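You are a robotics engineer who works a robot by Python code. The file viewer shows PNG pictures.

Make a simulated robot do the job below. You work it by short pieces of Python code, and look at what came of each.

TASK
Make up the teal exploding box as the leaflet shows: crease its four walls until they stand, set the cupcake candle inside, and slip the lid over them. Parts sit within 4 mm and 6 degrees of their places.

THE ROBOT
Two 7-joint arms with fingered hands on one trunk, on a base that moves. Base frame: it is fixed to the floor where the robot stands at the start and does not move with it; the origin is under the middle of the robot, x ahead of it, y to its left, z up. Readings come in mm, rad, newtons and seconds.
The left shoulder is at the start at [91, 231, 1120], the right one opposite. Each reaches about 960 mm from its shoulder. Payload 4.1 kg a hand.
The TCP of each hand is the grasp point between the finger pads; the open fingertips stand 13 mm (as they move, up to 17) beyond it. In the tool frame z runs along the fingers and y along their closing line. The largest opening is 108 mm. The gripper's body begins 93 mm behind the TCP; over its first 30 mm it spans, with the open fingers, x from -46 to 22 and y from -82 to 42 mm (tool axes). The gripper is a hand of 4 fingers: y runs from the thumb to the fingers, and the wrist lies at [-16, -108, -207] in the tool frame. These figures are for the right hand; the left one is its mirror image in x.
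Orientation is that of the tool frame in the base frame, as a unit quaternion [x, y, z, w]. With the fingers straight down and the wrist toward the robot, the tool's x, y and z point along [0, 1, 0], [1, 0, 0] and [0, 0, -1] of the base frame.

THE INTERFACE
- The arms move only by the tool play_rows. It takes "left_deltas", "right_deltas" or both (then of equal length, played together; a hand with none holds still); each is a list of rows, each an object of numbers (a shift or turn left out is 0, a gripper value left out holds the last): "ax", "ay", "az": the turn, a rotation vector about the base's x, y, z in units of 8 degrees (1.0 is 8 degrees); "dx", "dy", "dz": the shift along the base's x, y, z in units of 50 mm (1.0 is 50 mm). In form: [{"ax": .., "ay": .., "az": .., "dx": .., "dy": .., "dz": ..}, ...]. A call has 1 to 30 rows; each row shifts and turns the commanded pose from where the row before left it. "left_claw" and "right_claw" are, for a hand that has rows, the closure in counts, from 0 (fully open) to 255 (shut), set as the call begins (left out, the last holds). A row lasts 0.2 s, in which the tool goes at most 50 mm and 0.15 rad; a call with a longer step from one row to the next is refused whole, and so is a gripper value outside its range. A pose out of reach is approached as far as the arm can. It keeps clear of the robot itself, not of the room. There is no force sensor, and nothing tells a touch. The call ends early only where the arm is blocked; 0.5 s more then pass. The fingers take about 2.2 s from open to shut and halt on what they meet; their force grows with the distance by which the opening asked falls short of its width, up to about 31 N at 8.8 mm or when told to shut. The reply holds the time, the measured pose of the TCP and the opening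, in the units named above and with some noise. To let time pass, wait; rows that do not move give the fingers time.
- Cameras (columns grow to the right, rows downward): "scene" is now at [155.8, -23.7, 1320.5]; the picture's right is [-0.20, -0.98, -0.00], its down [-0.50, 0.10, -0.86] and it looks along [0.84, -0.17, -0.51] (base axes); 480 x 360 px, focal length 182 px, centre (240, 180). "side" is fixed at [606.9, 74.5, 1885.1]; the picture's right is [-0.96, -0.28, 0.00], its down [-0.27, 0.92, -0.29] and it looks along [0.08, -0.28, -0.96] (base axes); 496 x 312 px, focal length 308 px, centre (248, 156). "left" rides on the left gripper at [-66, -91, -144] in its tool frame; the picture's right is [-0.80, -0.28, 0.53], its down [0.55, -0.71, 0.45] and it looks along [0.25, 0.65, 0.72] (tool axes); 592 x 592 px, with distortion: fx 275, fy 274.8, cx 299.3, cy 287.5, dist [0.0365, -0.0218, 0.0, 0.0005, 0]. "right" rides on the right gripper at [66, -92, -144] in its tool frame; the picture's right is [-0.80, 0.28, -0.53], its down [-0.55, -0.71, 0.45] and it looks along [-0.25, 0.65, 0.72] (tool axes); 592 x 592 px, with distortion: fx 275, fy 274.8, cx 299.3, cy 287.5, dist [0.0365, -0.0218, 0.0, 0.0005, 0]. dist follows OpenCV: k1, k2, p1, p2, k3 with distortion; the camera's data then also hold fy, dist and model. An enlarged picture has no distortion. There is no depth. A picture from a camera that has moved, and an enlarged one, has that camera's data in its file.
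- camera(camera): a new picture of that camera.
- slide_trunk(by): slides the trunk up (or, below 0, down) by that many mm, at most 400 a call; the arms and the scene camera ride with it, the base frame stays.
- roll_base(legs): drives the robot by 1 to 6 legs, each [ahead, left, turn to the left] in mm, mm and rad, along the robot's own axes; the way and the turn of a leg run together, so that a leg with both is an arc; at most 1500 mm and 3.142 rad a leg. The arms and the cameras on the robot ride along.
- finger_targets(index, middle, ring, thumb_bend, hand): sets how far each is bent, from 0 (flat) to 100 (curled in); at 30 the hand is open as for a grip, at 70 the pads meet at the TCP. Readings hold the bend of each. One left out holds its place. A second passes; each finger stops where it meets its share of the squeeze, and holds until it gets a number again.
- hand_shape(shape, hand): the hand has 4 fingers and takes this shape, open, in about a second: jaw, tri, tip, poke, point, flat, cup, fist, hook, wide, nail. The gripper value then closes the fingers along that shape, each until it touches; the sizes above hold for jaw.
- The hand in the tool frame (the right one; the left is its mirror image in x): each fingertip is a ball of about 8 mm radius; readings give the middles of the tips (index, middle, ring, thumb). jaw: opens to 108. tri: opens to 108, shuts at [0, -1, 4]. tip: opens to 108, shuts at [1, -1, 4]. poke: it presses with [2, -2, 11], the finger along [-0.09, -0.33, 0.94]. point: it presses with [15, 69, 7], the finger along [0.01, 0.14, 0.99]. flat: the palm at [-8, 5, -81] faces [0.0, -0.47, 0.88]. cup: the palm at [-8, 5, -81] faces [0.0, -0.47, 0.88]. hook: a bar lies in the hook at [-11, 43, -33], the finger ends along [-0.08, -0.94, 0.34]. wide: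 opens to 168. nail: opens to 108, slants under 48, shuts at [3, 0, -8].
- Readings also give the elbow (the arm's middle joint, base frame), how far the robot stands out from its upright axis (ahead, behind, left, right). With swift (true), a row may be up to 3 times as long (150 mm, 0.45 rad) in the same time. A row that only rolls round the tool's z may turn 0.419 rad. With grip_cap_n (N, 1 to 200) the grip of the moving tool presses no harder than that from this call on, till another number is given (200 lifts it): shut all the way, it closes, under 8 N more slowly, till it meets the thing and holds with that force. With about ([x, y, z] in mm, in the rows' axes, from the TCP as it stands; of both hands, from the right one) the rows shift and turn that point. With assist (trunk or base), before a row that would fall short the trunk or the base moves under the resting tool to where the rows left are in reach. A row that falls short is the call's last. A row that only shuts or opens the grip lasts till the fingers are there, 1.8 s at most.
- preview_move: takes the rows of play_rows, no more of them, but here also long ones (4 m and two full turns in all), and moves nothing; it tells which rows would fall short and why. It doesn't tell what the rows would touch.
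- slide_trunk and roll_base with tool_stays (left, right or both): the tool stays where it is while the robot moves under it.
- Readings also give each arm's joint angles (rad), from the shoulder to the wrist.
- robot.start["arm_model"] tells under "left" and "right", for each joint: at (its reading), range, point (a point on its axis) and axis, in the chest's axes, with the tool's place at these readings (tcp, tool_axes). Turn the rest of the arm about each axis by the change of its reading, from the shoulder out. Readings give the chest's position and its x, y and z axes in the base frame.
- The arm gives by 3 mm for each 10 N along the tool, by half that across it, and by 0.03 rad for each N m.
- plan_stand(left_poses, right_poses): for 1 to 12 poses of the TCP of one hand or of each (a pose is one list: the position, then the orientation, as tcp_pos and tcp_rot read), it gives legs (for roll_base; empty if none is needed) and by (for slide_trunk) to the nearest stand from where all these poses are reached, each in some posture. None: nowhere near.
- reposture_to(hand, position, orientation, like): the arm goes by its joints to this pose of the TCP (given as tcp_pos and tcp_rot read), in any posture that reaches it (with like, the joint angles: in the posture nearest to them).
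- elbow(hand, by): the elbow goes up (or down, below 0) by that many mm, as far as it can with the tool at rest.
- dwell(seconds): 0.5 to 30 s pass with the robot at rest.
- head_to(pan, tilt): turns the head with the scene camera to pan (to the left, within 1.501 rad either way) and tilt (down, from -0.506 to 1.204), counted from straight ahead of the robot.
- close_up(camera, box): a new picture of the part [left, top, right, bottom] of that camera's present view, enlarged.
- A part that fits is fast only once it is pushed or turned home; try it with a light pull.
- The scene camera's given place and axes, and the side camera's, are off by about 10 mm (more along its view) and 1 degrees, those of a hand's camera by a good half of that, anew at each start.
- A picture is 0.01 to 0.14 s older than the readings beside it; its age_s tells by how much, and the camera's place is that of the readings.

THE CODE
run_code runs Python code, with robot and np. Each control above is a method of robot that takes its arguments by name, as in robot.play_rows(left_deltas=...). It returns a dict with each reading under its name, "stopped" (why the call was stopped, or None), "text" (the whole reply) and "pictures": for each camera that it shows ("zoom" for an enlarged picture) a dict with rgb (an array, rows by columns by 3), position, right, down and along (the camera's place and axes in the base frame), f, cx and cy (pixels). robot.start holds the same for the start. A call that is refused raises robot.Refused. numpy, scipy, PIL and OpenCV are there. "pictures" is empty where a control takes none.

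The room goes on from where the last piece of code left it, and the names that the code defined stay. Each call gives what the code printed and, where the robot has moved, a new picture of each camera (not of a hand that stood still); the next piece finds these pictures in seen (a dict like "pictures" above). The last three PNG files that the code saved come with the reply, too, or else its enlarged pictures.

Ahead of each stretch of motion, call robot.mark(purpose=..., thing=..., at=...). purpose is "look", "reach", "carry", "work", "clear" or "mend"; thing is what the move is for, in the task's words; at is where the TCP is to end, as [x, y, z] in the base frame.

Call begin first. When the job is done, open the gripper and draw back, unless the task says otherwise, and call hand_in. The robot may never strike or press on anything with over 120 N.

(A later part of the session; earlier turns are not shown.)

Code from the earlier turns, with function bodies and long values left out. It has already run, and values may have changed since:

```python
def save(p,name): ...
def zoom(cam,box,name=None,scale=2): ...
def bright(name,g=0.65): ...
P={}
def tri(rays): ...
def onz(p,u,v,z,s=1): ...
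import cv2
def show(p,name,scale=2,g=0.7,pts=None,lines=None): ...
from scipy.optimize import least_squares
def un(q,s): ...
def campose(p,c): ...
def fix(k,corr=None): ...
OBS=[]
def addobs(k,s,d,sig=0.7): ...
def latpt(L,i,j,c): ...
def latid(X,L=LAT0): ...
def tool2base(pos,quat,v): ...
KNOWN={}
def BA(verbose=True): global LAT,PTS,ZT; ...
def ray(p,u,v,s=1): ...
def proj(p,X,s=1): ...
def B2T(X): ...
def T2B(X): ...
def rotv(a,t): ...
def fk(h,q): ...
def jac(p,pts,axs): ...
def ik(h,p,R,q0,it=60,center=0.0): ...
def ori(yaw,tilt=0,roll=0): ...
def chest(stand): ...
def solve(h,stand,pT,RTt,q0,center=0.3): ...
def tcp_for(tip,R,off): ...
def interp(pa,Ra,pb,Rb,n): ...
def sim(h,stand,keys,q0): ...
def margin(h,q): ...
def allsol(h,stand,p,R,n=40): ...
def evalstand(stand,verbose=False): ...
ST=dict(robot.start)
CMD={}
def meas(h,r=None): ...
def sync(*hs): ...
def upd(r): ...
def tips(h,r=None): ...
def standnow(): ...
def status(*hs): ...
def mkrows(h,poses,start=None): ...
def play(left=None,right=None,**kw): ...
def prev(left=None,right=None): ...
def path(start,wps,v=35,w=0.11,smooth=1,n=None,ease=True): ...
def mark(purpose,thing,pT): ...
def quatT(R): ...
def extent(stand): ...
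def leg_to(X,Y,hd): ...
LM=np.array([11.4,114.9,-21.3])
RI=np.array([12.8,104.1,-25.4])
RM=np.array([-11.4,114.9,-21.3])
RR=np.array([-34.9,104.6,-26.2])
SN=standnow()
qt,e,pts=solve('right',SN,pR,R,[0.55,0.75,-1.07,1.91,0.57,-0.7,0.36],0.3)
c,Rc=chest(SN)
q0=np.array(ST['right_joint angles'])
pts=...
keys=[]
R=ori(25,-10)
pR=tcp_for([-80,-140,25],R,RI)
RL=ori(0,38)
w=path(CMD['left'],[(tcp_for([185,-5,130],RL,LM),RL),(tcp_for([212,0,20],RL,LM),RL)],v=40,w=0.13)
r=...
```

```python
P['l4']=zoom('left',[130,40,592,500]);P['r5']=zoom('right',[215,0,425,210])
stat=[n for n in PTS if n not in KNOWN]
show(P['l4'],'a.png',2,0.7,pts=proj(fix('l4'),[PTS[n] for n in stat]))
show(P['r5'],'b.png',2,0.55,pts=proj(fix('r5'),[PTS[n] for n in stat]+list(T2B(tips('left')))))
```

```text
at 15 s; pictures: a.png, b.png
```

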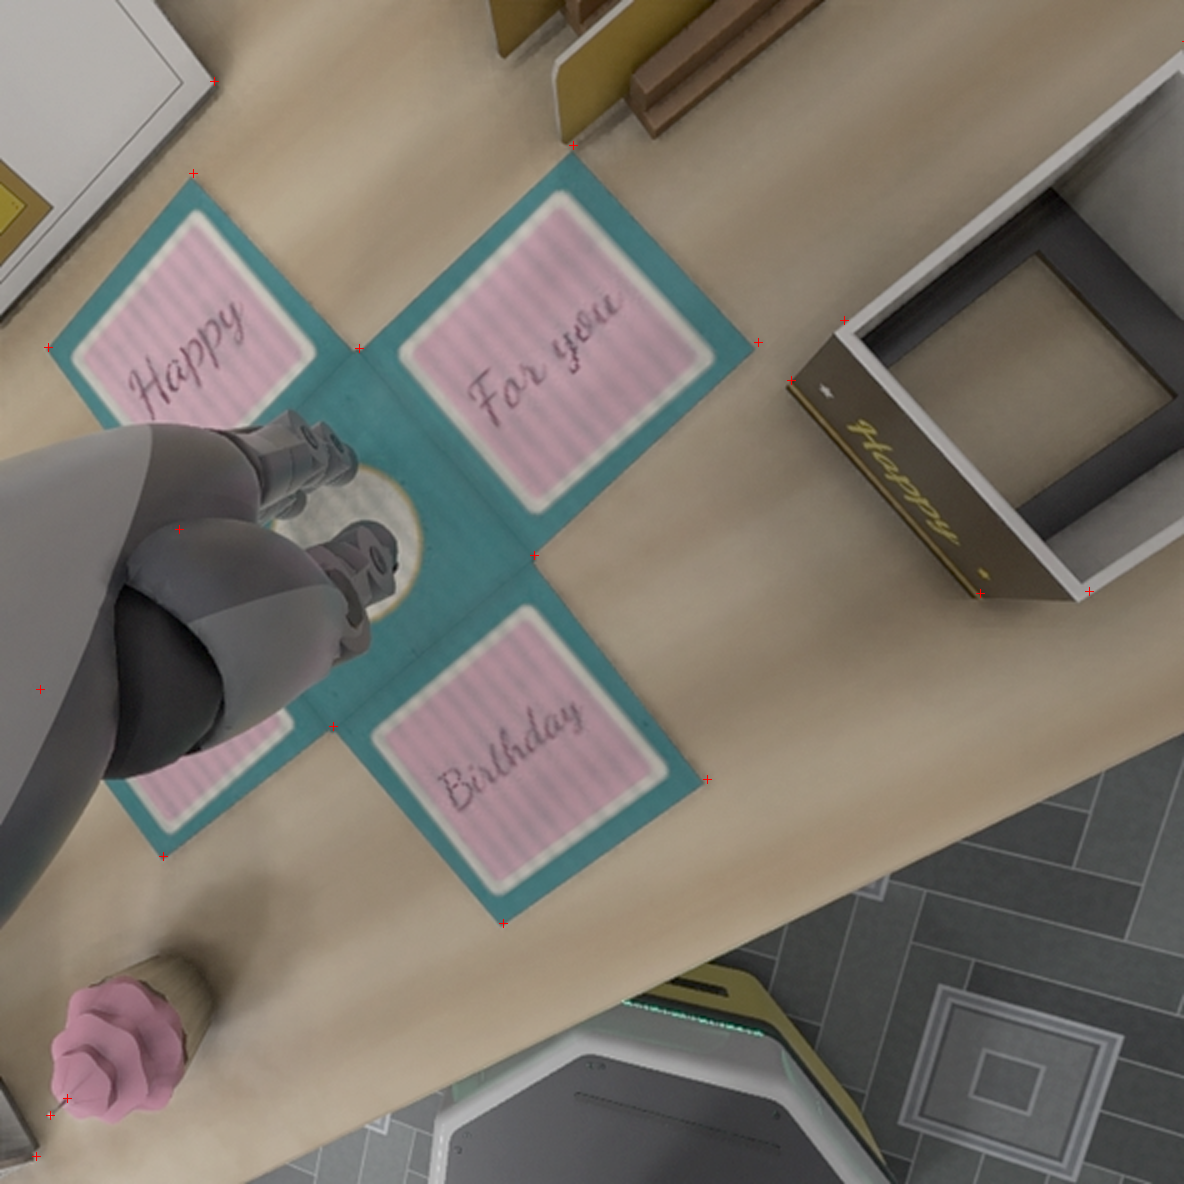

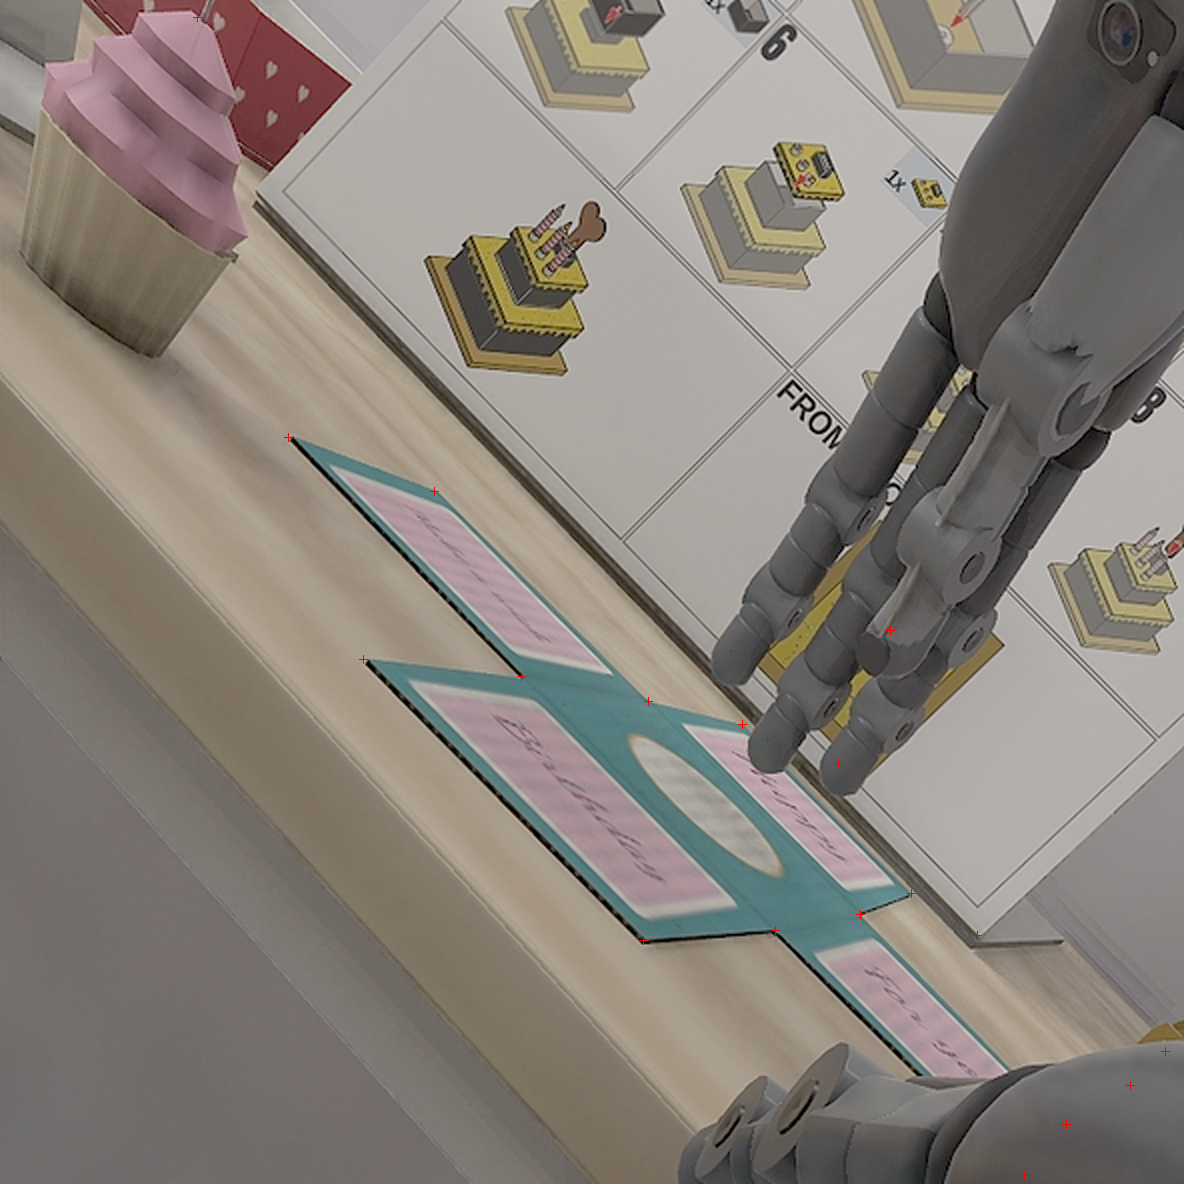

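```python
addobs('l4',2,{'HL':(48,350),'HR':(192,178),'H/F':(357,351),'Ffar':(572,151),'Fnear':(757,349),'F/B':(534,559),'BR':(704,783),'BL':(501,925),'B/M':(332,727),'Mnear':(163,857),'bbAt':(834,333),'bbBt':(1080,602),'bbA':(786,388),'bbB':(978,599),'wick':(51,1113),'cakeBR':(215,84)},0.8)
addobs('r5',2,{'Mnear':(290,436),'Mfar':(437,492),'B/M':(524,676),'H/M':(650,703),'BL':(367,659),'BR':(645,938),'F/B':(778,930),'H/F':(862,913),'HR':(912,893),'wickb':(203,19),'leafBR':(0,0),'cakeBR':(978,937)},0.9)
OBS[:]=[o for o in OBS if not(o[0]=='r5' and o[2]=='leafBR')]
BA()
for n in PTS:
    if n not in KNOWN: print(n,B2T(PTS[n]).round(1),end='; ')
print()
print('edge',[B2T(onz(fix('l4'),*q,ZT-1,2)).round(1) for q in [(245,1182),(700,962),(1183,733)]],[B2T(onz(fix('r5'),*q,ZT-1,2)).round(1) for q in [(0,378),(715,1110)]])
mark('reach','teal box base',tcp_for([212,0,8],RL,LM))
p,R=CMD['left']
r=play(left=path(CMD['left'],[(p+[0,-2,-10],R)],n=3));status('left')
```

```text
right [-0.02  0.04  0.46] [-3.47  5.8   2.38]
left [ 0.16 -0.11 -0.27] [-3.75 -0.13 -1.4 ]
scene [-1.04  0.14  0.26] [ 0.02 -5.48 19.97]
side [-0.46  0.65 -0.44] [-2.38  0.69 -6.18]
lat [ 260.88 -741.52    0.15  420.33  146.43] ZT 780.4035353040354 +- 0.8792551224644811
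d0 rms 0.33; d1 rms 0.48; d2 rms 0.31; d3 rms 0.78; d5 rms 0.6; l1 rms 0.21; l2 rms 0.61; l3 rms 0.86; l4 rms 0.48; r1 rms 0.85; r2 rms 0.58; r3 rms 0.24; r5 rms 0.34; s0 rms 0.47; s1 rms 0.9; s3 rms 0.79; s4 rms 0.31; s5 rms 0.63; s6 rms 0.19; s7 rms 0.3; s8 rms 0.49; []
B/M [138.2  43.    0.4]; BL [43.7 28.   0.5]; BR [ 53.2 -61.1   0.4]; F/B [148.3 -55.6   0.5]; Ffar [ 252.4 -140.1    0.5]; Fnear [ 163.4 -150.     0.4]; H/F [246.4 -45.    0.5]; H/M [237.   52.9   0.2]; HL [331.   59.    0.4]; HR [340.5 -30.    0.4]; Mfar [221.3 147.6   0.4]; Mnear [132.8 138.4   0.3]; bbA [ 147.7 -150.6    0.2]; bbAt [ 148.3 -151.8   47.3]; bbB [  61.9 -158.6    1.2]; bbBt [  62.4 -158.9   49.3]; bbCt [  70.  -243.8   48.8]; bbDt [ 155.6 -235.6   49.1]; cakeBR [357.8 -56.4   3.6]; cakeTL [490.9 368.8 267.7]; cakeTR [508.2 -49.9 265.6]; leafBR [ 52.7 275.2   3.8]; leafTR [203.7 272.6 260.1]; wick [ 81.6 170.   67.7]; wickb [ 81.7 169.7  60.7]; 
edge [array([  0.1, 187.6,  -0.6]), array([  0.3, -25.9,  -0.6]), array([  -0.7, -181.9,   -0.6])] [array([ -5.5, 101.7,  -0.6]), array([  12. , -109.6,   -0.6])]
left T [108.5 -12.8  66.2] err [0.2 0.6 2.2] rot err deg [-0.09  0.08 -0.02] open 0.0 bend [0.0, 0.0, 1.0, 71.0]
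    q [ 1.28  0.67 -1.35  0.81 -1.55  1.35 -2.06] elbow [ 28. 309. 372.] tips [[206.1, -25.7, 22.0], [212.1, -1.5, 12.1], [207.1, 22.0, 22.2], [168.8, -26.9, 57.4]]
stand [-549.2  315.6  -40.3  109.3] clock 15.4
at 15 s; pictures: scene, left, side
```

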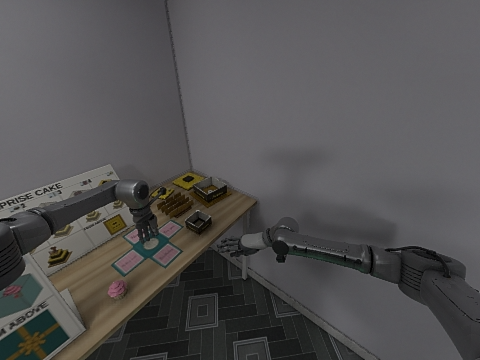

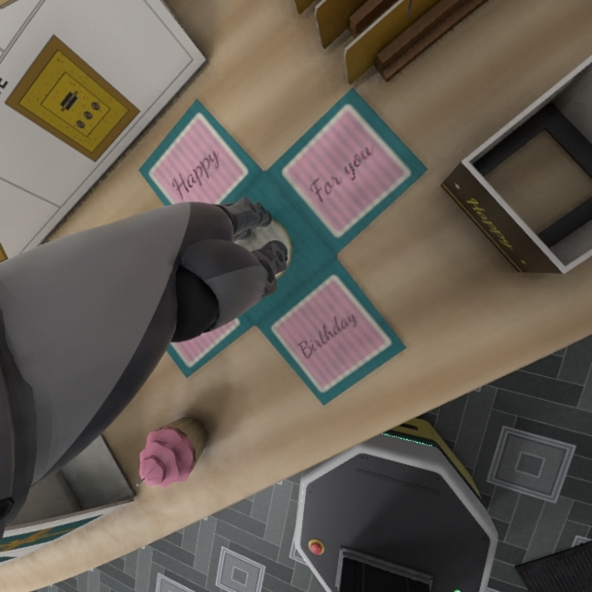

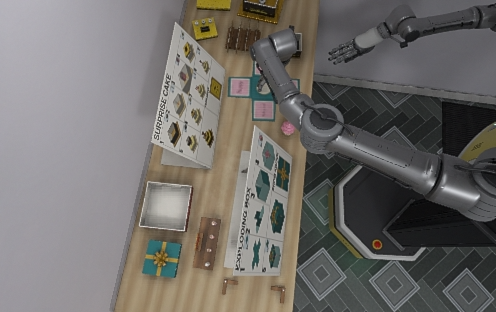

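```python
p,R=CMD['left']
r=play(left=path(CMD['left'],[(p+[0,0,-4],R)],n=2));status('left')
P['r6']=zoom('right',[315,95,395,175]);show(P['r6'],'a.png',1.5,0.55,pts=proj(fix('r6'),list(T2B(tips('left')))+[T2B([*tips('left')[1][:2],0.4])]))
```

```text
left T [107.6 -10.9  62.4] err [-0.7  2.5  2.4] rot err deg [-0.13 -0.09 -0.1 ] open 0.0 bend [0.0, 0.0, 1.0, 71.0]
    q [ 1.27  0.67 -1.35  0.82 -1.56  1.34 -2.06] elbow [ 24. 311. 371.] tips [[205.3, -24.0, 18.5], [211.4, 0.2, 8.6], [206.3, 23.7, 18.7], [167.9, -25.2, 53.8]]
stand [-549.2  315.6  -40.3  109.3] clock 16.3
at 16 s; pictures: scene, left, side, a.png
```

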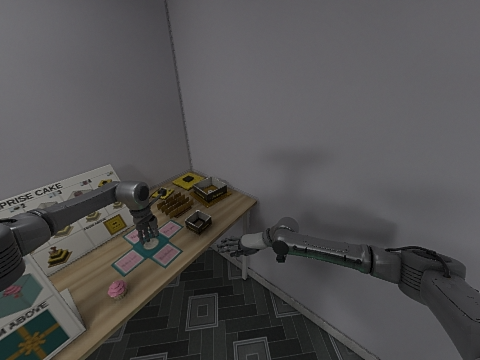

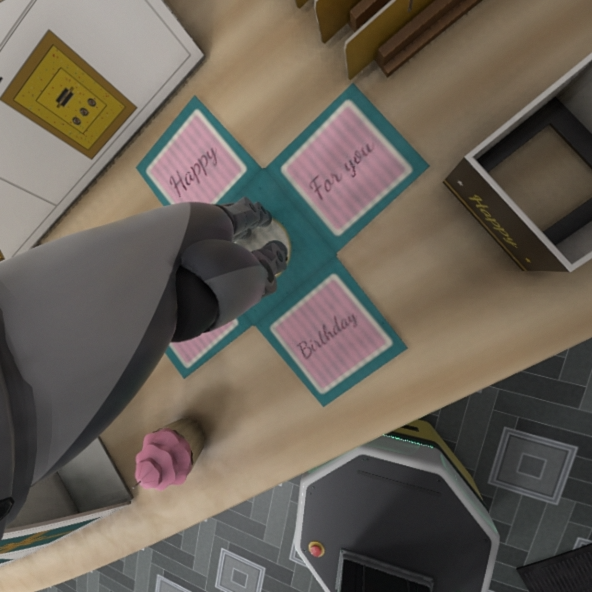

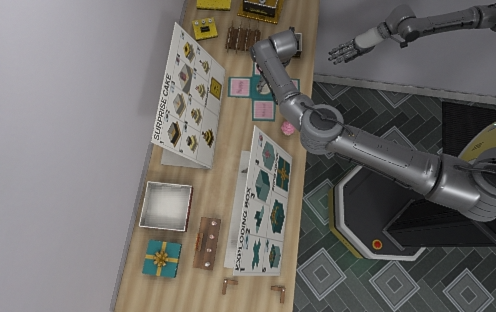

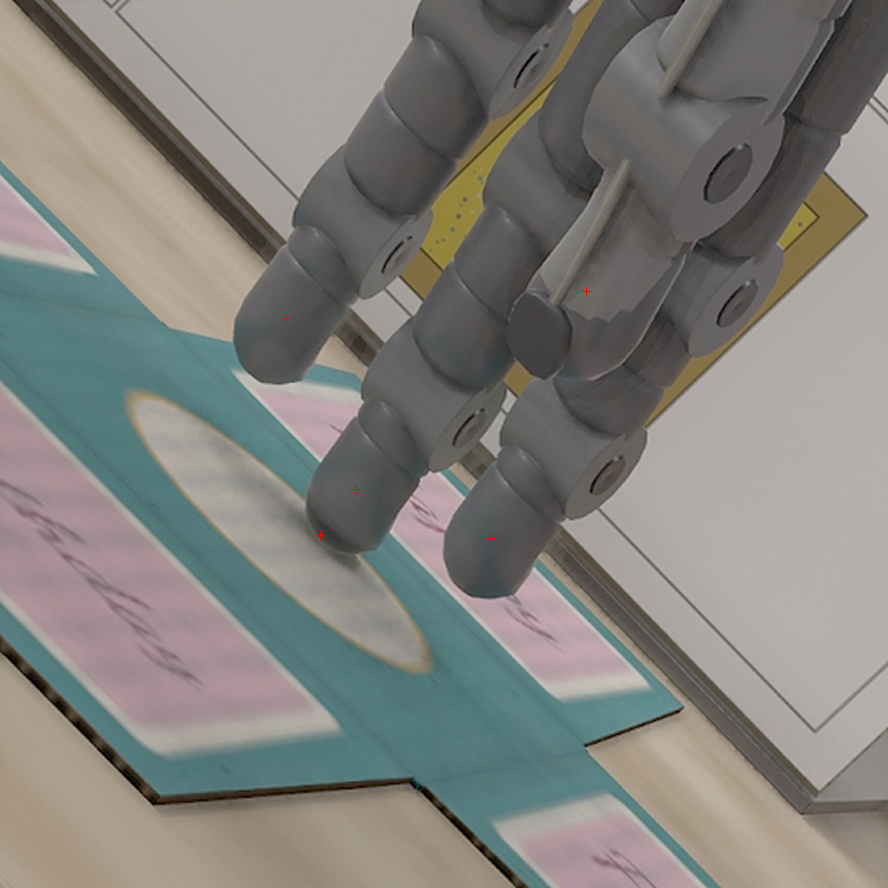

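```python
WN=['H','M','B','F']   # wall k points along yaw+90k
HA,WL,W0,W1=49.2,95.2,49.0,44.7
def wallpt(b,k,r,s,off=0):
    """b=(cx,cy,yaw,aH,aM,aB,aF); r from hinge, s along hinge (ccw +), off along outer normal"""
    a=np.radians(b[2]+90*k);u=np.array([np.cos(a),np.sin(a),0]);v=np.array([-u[1],u[0],0]);t=np.radians(b[3+k]);z=np.array([0,0,1.])
    return np.array([b[0],b[1],0.2])+u*HA+r*(u*np.cos(t)+z*np.sin(t))+s*v+off*(u*np.sin(t)-z*np.cos(t))
def corners(b):
    d={}
    for k,n in enumerate(WN):
        d[n+'+']=wallpt(b,k,WL,W1);d[n+'-']=wallpt(b,k,WL,-W1);d[n+WN[(k+1)%4]]=wallpt(b,k,0,W0)
    return d
def edges(b):
    E=[]
    for k in range(4):
        q=[wallpt(b,k,0,-W0),wallpt(b,k,WL,-W1),wallpt(b,k,WL,W1),wallpt(b,k,0,W0)]
        E+=[(k,q[0],q[1]),(k,q[1],q[2]),(k,q[2],q[3])]
    return E
def overlay(k,b,name,s=2,g=0.65,extra=None):
    p=fix(k);pts=[proj(p,T2B(v)) for v in list(corners(b).values())+list(extra if extra is not None else [])]
    show(P[k],name,s,g,pts=pts)
def fitbox(picks,b0,free=(0,1,2,3,4,5,6),verbose=True):
    b0=np.array(b0,float);free=list(free)
    def res(x):
        b=b0.copy();b[free]=x;c=corners(b);r=[]
        for k,s,d in picks:
            p=fix(k)
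            for n,q in d.items():
                X=T2B(c[n]);r+=list((proj(p,X)-un(q,s))*((X-p['position'])@p['along'])/p['f'])
        return np.concatenate([r,(x-b0[free])*0.005])
    sol=least_squares(res,b0[free],loss='soft_l1');b=b0.copy();b[free]=sol.x
    if verbose: print('box',b.round(1),'res mm',res(sol.x)[:-len(free)].round(1))
    return b
def tealness(rgb):
    f=cv2.GaussianBlur(rgb.astype(np.float32),(0,0),0.8);return (f[...,1]+f[...,2]-2*f[...,0])/(f.sum(-1)+25)
from scipy.ndimage import map_coordinates
def autofit(keys,b0,free=(0,1,2),rng_mm=(8,4,2),skip=(),verbose=True):
    b=np.array(b0,float);free=list(free);TT={k:tealness(P[k]['rgb']) for k in keys};FP={k:fix(k) for k in keys}
    for rg in rng_mm:
        M=[]
        for k in keys:
            p=FP[k];T=TT[k]
            for ei,(w,a,c) in enumerate(edges(b)):
                if (k,ei) in skip: continue
                cen=proj(p,T2B(wallpt(b,w,WL/2,0)))
                for f in np.linspace(0.08,0.92,14):
                    X=T2B(a+(c-a)*f);dep=(X-p['position'])@p['along']
                    if dep<20: continue
                    q=proj(p,X);t=proj(p,T2B(a+(c-a)*(f+.01)))-q;n=np.array([t[1],-t[0]])/np.linalg.norm(t)
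                    if n@(q-cen)<0: n=-n
                    sc=p['f']/dep;ts=np.arange(-rg*sc-3,rg*sc+3,0.25);xy=q+ts[:,None]*n
                    if xy.min()<1 or xy[:,0].max()>T.shape[1]-2 or xy[:,1].max()>T.shape[0]-2: continue
                    v=map_coordinates(T,[xy[:,1],xy[:,0]],order=1);g=v[:-12]-v[12:];g=np.where((v[:-12]>0.15)&(v[12:]<0.12),g,0)
                    i=int(np.argmax(g))
                    if g[i]<0.15: continue
                    seg=v[i:i+13];mid=(seg[0]+seg[-1])/2;j=np.argmax(seg<mid);x=ts[i+j-1]+0.25*(seg[j-1]-mid)/(seg[j-1]-seg[j]+1e-9)
                    M.append((k,ei,f,q+x*n,n,sc))
        bb=b.copy()
        def res(x):
            bb[free]=x;E=edges(bb)
            return np.array([(proj(FP[k],T2B(E[ei][1]+(E[ei][2]-E[ei][1])*f))-q)@n/sc for k,ei,f,q,n,sc in M]+list((x-b[free])*0.01))
        sol=least_squares(res,b[free],loss='cauchy',f_scale=rg/4);b[free]=sol.x
    r=res(sol.x)[:len(M)]
    if verbose:
        print('auto',b.round(1),'n',len(M))
        for k in keys: print('   ',k,{WN[e//3]+'-o+'[e%3]:(sum(1 for m in M if m[0]==k and m[1]==e),round(float(np.median([r[i] for i,m in enumerate(M) if m[0]==k and m[1]==e])),1)) for e in range(12) if any(m[0]==k and m[1]==e for m in M)})
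    return b
BOX=autofit(['l4'],[192.3,-1,6.2,0,0,0,0])
t0=np.array([212,-2,4.0])
RL1=ori(0,41)
w=path(CMD['left'],[(tcp_for(t0,RL,LM),RL)],n=1)+path((tcp_for(t0,RL,LM),RL),[(tcp_for(t0+[-12,4,0],RL,LM),RL),(tcp_for(t0+[-45,3,0],RL1,LM),RL1)],v=10)
mark('work','teal box',w[-1][0]);r=play(left=w);status('left')
P['l5']=zoom('left',[100,40,562,500])
BOX=autofit(['l5'],BOX+[-43,3,0,0,0,0,0]);overlay('l5',BOX,'a.png',1.5)
```

```text
auto [192.7  -0.6   6.1   0.    0.    0.    0. ] n 138
    l4 {'H-': (14, 0.2), 'Ho': (14, -0.4), 'H+': (6, 0.1), 'Mo': (6, -0.9), 'M+': (14, 0.1), 'B-': (14, -0.0), 'Bo': (14, -0.8), 'B+': (14, 0.0), 'F-': (14, 0.1), 'Fo': (14, -0.8), 'F+': (14, 0.3)}
left T [66.5 -7.7 65.6] err [0.2 2.7 2.3] rot err deg [ 0.18 -0.34 -0.3 ] open 0.0 bend [0.0, 0.0, 1.0, 71.0]
    q [ 1.26  0.7  -1.35  0.97 -1.54  1.36 -1.95] elbow [ 32. 321. 371.] tips [[162.0, -20.8, 17.0], [169.2, 4.2, 7.3], [163.1, 26.9, 17.4], [126.3, -22.0, 54.0]]
stand [-549.2  315.6  -40.3  109.3] clock 18.4
auto [157.6   0.9   6.6   0.    0.    0.    0. ] n 139
    l5 {'H-': (14, 0.3), 'Ho': (14, 0.2), 'H+': (9, 0.4), 'Mo': (4, -0.2), 'M+': (14, 0.3), 'B-': (14, 0.4), 'Bo': (14, -0.1), 'B+': (14, 0.1), 'F-': (14, 0.4), 'Fo': (14, -0.0), 'F+': (14, 0.5)}
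at 18 s; pictures: scene, left, side, a.png
```

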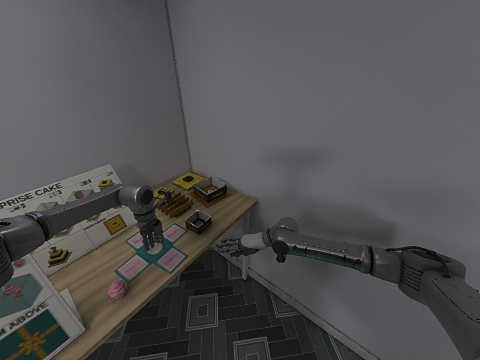

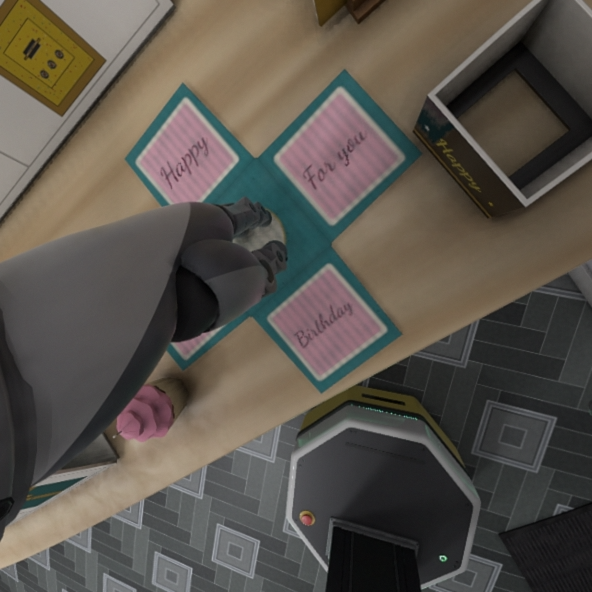

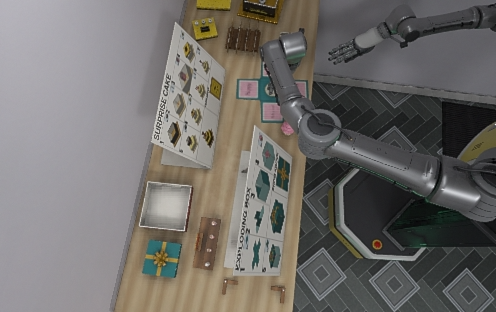

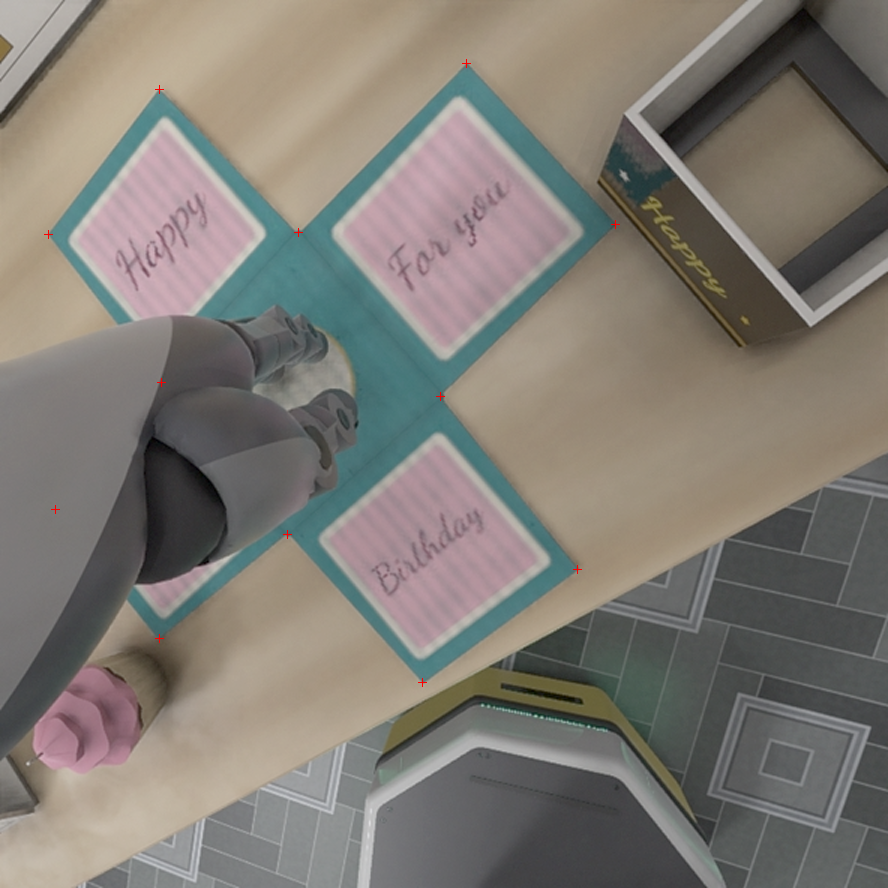

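```python
WL=94.8
def tipcmd(h,off): p,R=CMD[h];return p+R@off
t=tipcmd('left',LM);RL2=ori(0,48)
w=path(CMD['left'],[(tcp_for(t+[-6,0,-1],RL1,LM),RL1),(tcp_for(t+[-85,-7,-1],RL2,LM),RL2)],v=14)
mark('work','teal box',w[-1][0]);r=play(left=w);status('left')
P['l6']=zoom('left',[100,40,562,500])
BOX=autofit(['l6'],BOX+[-82,-7,0,0,0,0,0]);overlay('l6',BOX,'a.png',1.5)
```

```text
left T [-10.5 -14.6  78.3] err [0.2 2.8 4.2] rot err deg [ 0.05 -0.76  0.11] open 0.0 bend [0.0, 1.0, 1.0, 71.0]
    q [ 1.24  0.71 -1.32  1.14 -1.48  1.39 -1.8 ] elbow [ 32. 331. 367.] tips [[78.9, -27.1, 19.1], [80.4, -2.5, 8.1], [79.7, 20.6, 19.3], [47.6, -28.5, 60.0]]
stand [-549.2  315.6  -40.3  109.3] clock 20.5
auto [68.9 -6.4  7.   0.   0.   0.   0. ] n 140
    l6 {'H-': (14, 0.2), 'Ho': (14, -0.7), 'H+': (9, 0.1), 'Mo': (5, -1.0), 'M+': (14, 0.0), 'B-': (14, -0.1), 'Bo': (14, -2.1), 'B+': (14, -0.2), 'F-': (14, 0.1), 'Fo': (14, -1.3), 'F+': (14, 0.3)}
at 21 s; pictures: scene, left, side, a.png
```

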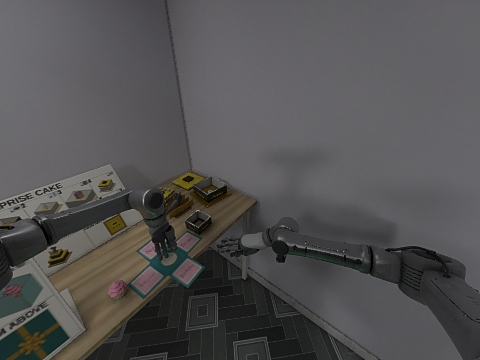

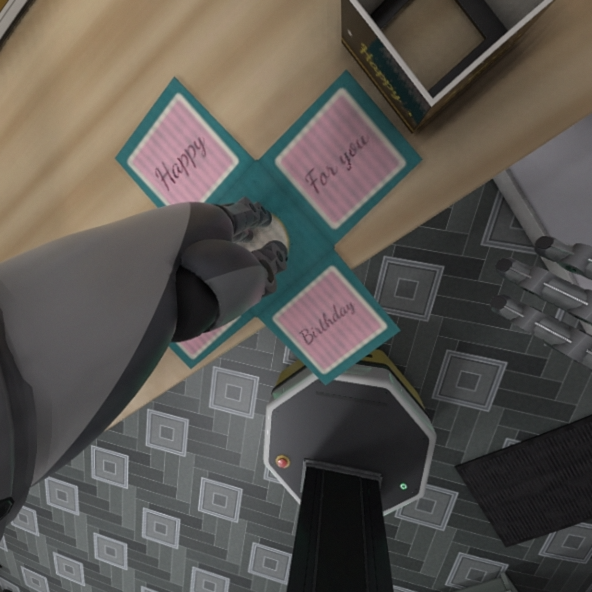

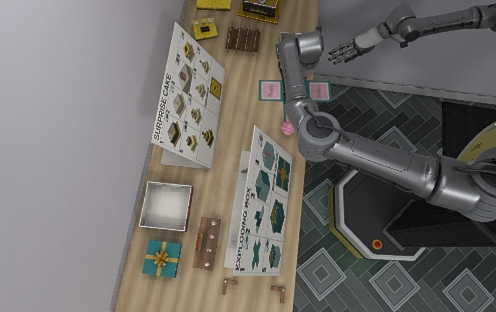

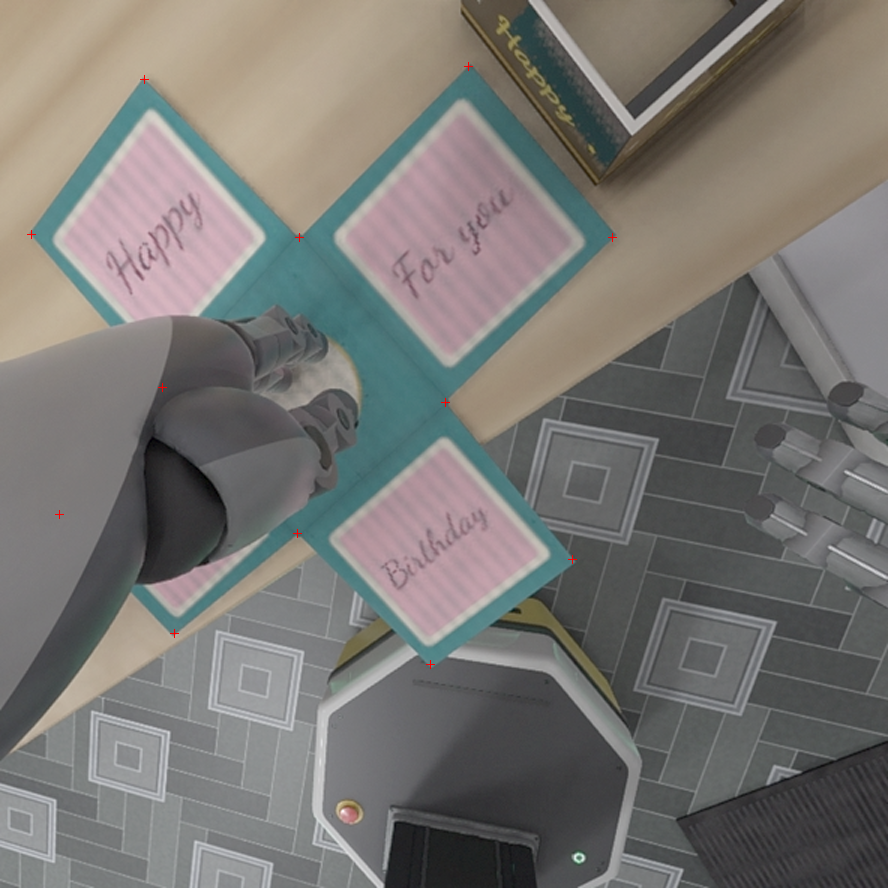

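```python
t=tipcmd('left',LM);RL3=ori(0,54)
w=path(CMD['left'],[(tcp_for(t+[-58,-1,0.3],RL3,LM),RL3)],v=12)
RF=ori(25,-10)
wr=path(CMD['right'],[(tcp_for([-55,-138,-21],RF,RI),RF)],n=len(w))
mark('work','teal box',w[-1][0]);r=play(left=w,right=wr);status()
P['l7']=zoom('left',[100,40,562,500])
BOX=autofit(['l7'],BOX+[-59,-1,0,0,0,0,0]);overlay('l7',BOX,'a.png',1.5,extra=tips('right'))
P['r7']=zoom('right',[200,40,420,280]);overlay('r7',BOX,'b.png',1.5,0.55,extra=[[0,y,-0.6] for y in range(-200,200,20)])
```

```text
left T [-60.4 -16.7  86.9] err [0.4 1.7 3.2] rot err deg [ 0.13 -1.64  0.35] open 0.0 bend [0.0, 0.0, 1.0, 71.0]
    q [ 1.22  0.7  -1.3   1.23 -1.44  1.4  -1.72] elbow [ 32. 331. 359.] tips [[23.4, -28.9, 20.0], [29.1, -4.5, 8.3], [24.0, 18.8, 20.1], [-4.1, -30.4, 63.4]]
right T [-141.3 -191.9  -64.6] err [-2.8 -0.8 -0.5] rot err deg [ 0.07 -0.15 -0.29] open 0.0 bend [0.0, 0.0, 1.0, 71.0]
    q [ 0.71  0.76 -1.06  1.61  1.29 -0.58 -0.39] elbow [-596. -243.  220.] tips [[-57.4, -139.2, -20.6], [-37.9, -158.0, -23.6], [-36.8, -182.8, -20.5], [-104.9, -159.2, -26.1]]
stand [-549.2  315.6  -40.3  109.6] clock 22.5
auto [20.  -7.4  7.3  0.   0.   0.   0. ] n 140
    l7 {'H-': (14, 0.7), 'Ho': (14, -0.3), 'H+': (10, 0.0), 'Mo': (4, -0.6), 'M+': (14, 0.1), 'B-': (14, -0.2), 'Bo': (14, -1.6), 'B+': (14, -0.2), 'F-': (14, -0.0), 'Fo': (14, -0.3), 'F+': (14, 0.2)}
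at 22 s; pictures: scene, right, left, side, a.png, b.png
```

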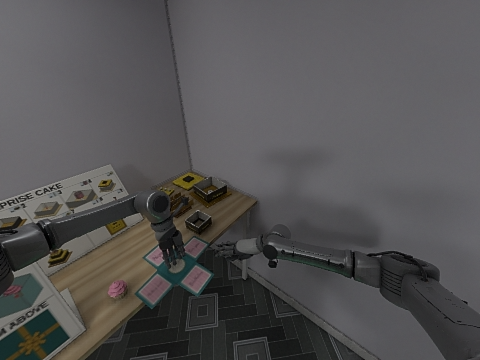

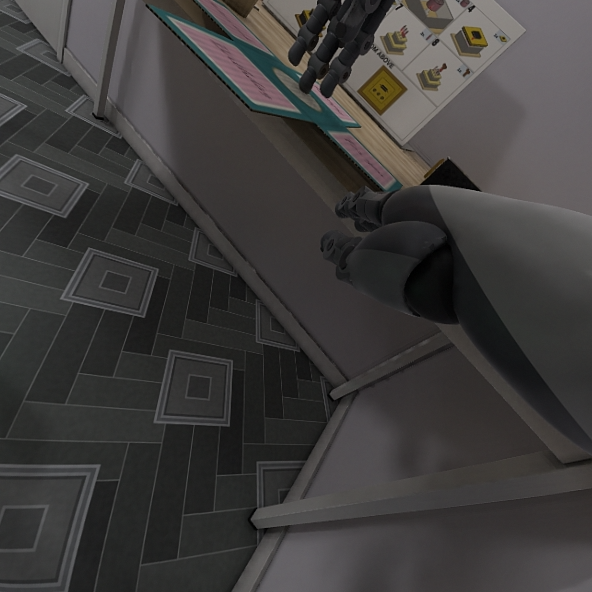

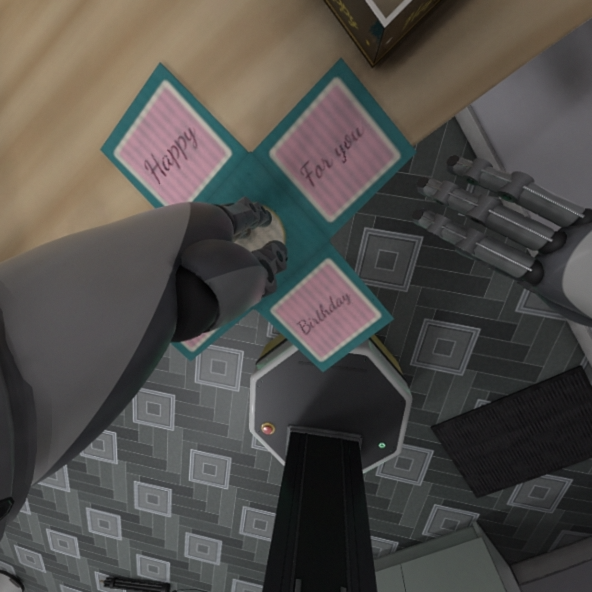

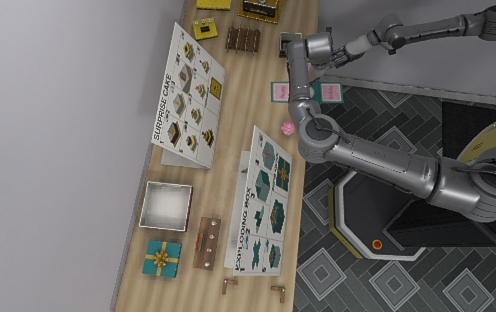

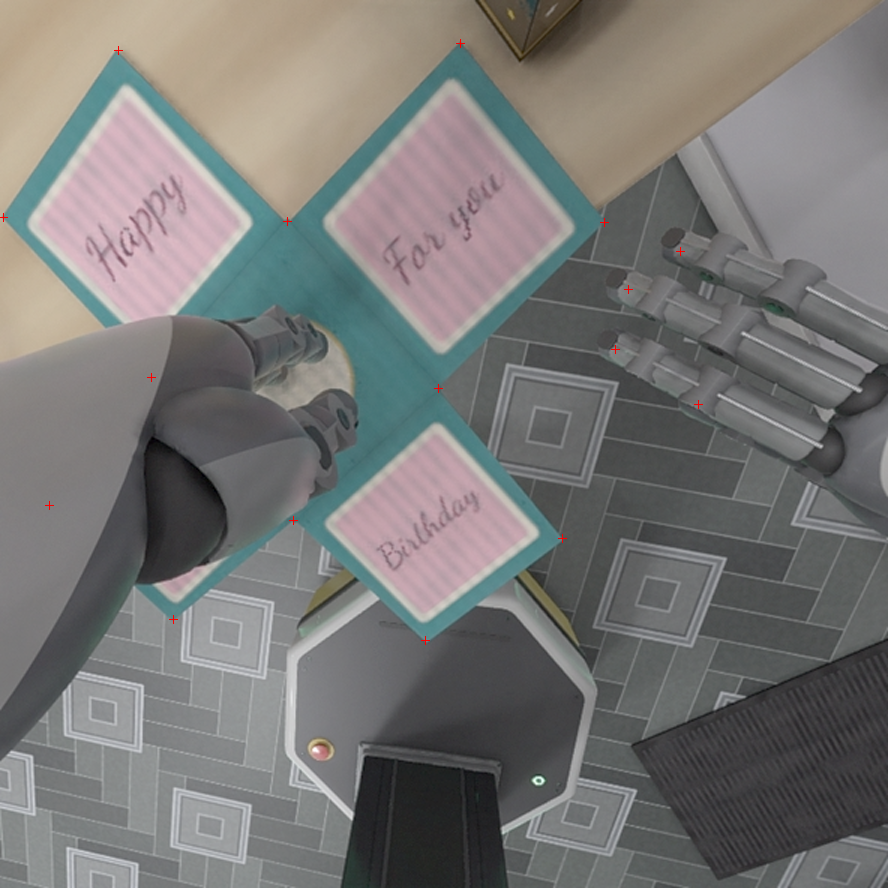

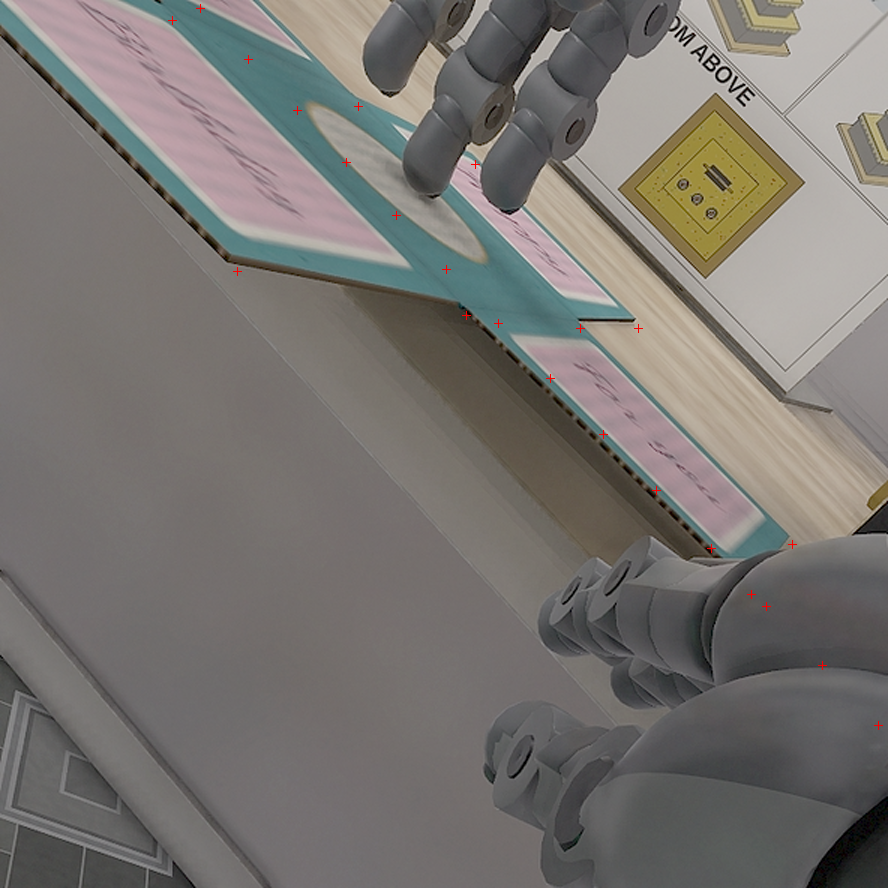

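```python
t=tipcmd('left',LM)
w=path(CMD['left'],[(tcp_for(t+[-12.5,0,0.3],RL3,LM),RL3)],n=4)
wr=path(CMD['right'],[(tcp_for([-14,-136,-21],RF,RI),RF)],n=5)
mark('reach','teal box wall',wr[-1][0]);r=play(left=w,right=wr);status()
P['l8']=zoom('left',[200,40,562,400])
BOX=autofit(['l8'],BOX+[-12,0,0,0,0,0,0]);overlay('l8',BOX,'a.png',1.5,extra=tips('right'))
print({k:v.round(1) for k,v in corners(BOX).items()})
```

```text
left T [-77.  -18.7  87.9] err [-3.7 -0.3  3.9] rot err deg [ 0.11 -0.91  0.21] open 0.0 bend [0.0, 2.0, 1.0, 71.0]
    q [ 1.21  0.7  -1.3   1.25 -1.43  1.39 -1.7 ] elbow [ 31. 330. 357.] tips [[5.9, -31.1, 19.9], [4.6, -6.8, 10.5], [6.6, 16.6, 20.1], [-21.0, -32.6, 63.7]]
right T [-107.  -191.6  -62. ] err [-9.5 -2.5  2.1] rot err deg [ 0.23 -2.59 -0.07] open 0.0 bend [0.0, 3.0, 5.0, 71.0]
    q [ 0.74  0.69 -1.06  1.51  1.35 -0.57 -0.48] elbow [-564. -235.  218.] tips [[-25.4, -138.7, -14.3], [-11.0, -153.6, -24.2], [-10.4, -180.5, -20.6], [-72.4, -158.8, -21.9]]
stand [-549.6  315.5  -40.3  109.8] clock 24.0
auto [-19.2 -11.9   7.    0.    0.    0.    0. ] n 45
    l8 {'H-': (9, 0.2), 'B-': (12, -0.0), 'B+': (12, 0.1), 'Fo': (12, -1.5)}
{'H+': array([118.4,  49.9,   0.2]), 'H-': array([129.2, -38.8,   0.2]), 'HM': array([23.7, 42.7,  0.2]), 'M+': array([-81. , 125.7,   0.2]), 'M-': array([  7.8, 136.5,   0.2]), 'MB': array([-73.8,  31. ,   0.2]), 'B+': array([-156.7,  -73.7,    0.2]), 'B-': array([-167.5,   15.1,    0.2]), 'BF': array([-62.1, -66.5,   0.2]), 'F+': array([  42.6, -149.4,    0.2]), 'F-': array([ -46.1, -160.2,    0.2]), 'FH': array([ 35.4, -54.8,   0.2])}
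at 24 s; pictures: scene, right, left, side, a.png
```

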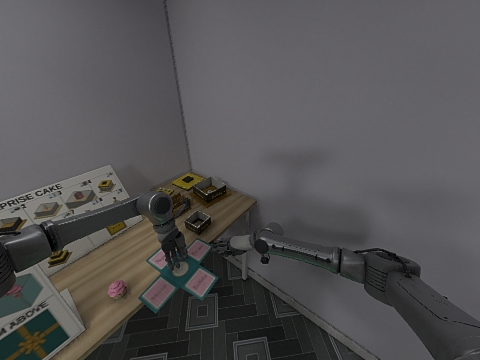

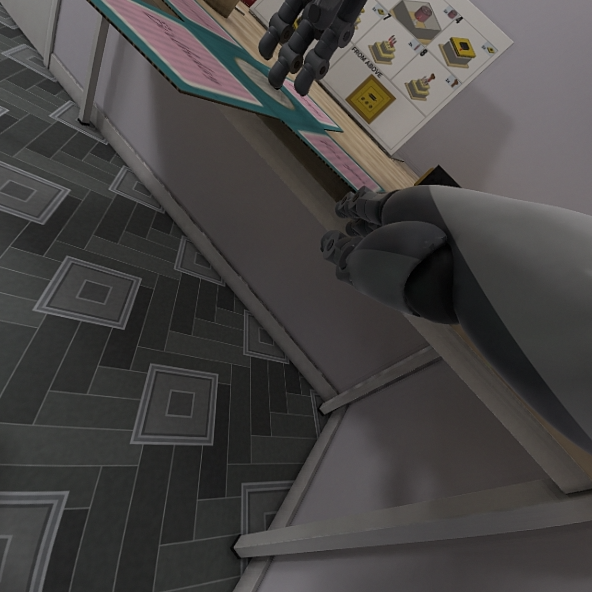

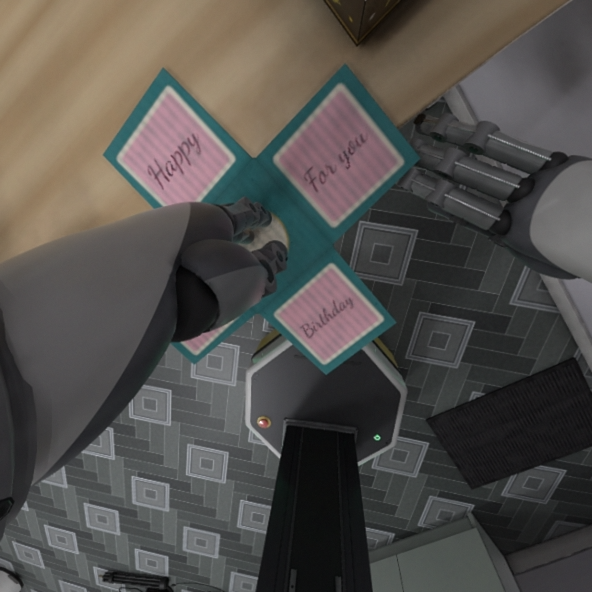

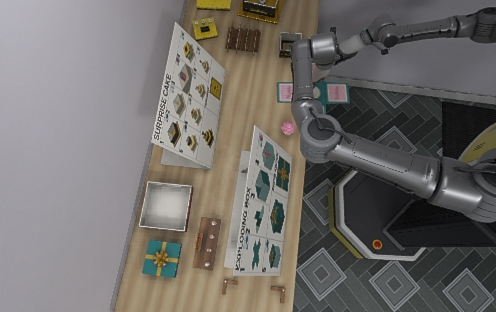

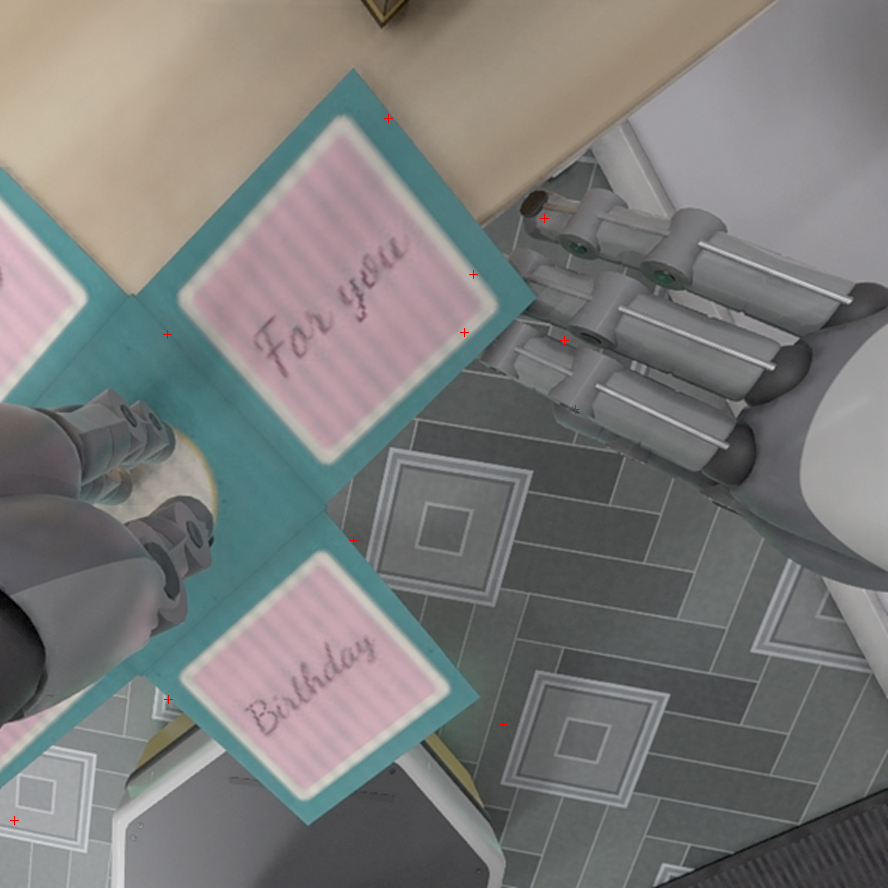

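```python
BOX=autofit(['l8'],[-3,-10,7,0,0,0,0]);overlay('l8',BOX,'a.png',1.5)
print({k:v.round(1) for k,v in corners(BOX).items()})
print(ST['left_fingertips'],ST['right_fingertips'])
P['r8']=zoom('right',[150,0,420,270]);overlay('r8',BOX,'b.png',1.5,0.55)
```

```text
auto [-3.1 -9.7  7.2  0.   0.   0.   0. ] n 104
    l8 {'H-': (8, 0.3), 'M+': (13, 0.1), 'B-': (14, -0.7), 'Bo': (13, -2.2), 'B+': (14, -0.2), 'F-': (14, -0.2), 'Fo': (14, -1.6), 'F+': (14, -0.3)}
{'H+': array([134.2,  52.7,   0.2]), 'H-': array([145.4, -36. ,   0.2]), 'HM': array([39.6, 45.1,  0.2]), 'M+': array([-65.4, 127.6,   0.2]), 'M-': array([ 23.3, 138.8,   0.2]), 'MB': array([-57.8,  33. ,   0.2]), 'B+': array([-140.3,  -72. ,    0.2]), 'B-': array([-151.5,   16.6,    0.2]), 'BF': array([-45.7, -64.4,   0.2]), 'F+': array([  59.3, -146.9,    0.2]), 'F-': array([ -29.4, -158.1,    0.2]), 'FH': array([ 51.7, -52.3,   0.2])}
[[-12.8, 104.1, -25.4], [11.5, 110.9, -18.8], [34.9, 104.6, -26.2], [-14.1, 52.9, -30.2]] [[12.8, 104.4, -26.0], [-6.6, 108.8, -14.6], [-31.3, 99.0, -20.1], [14.5, 52.8, -29.6]]
at 24 s; pictures: a.png, b.png
```

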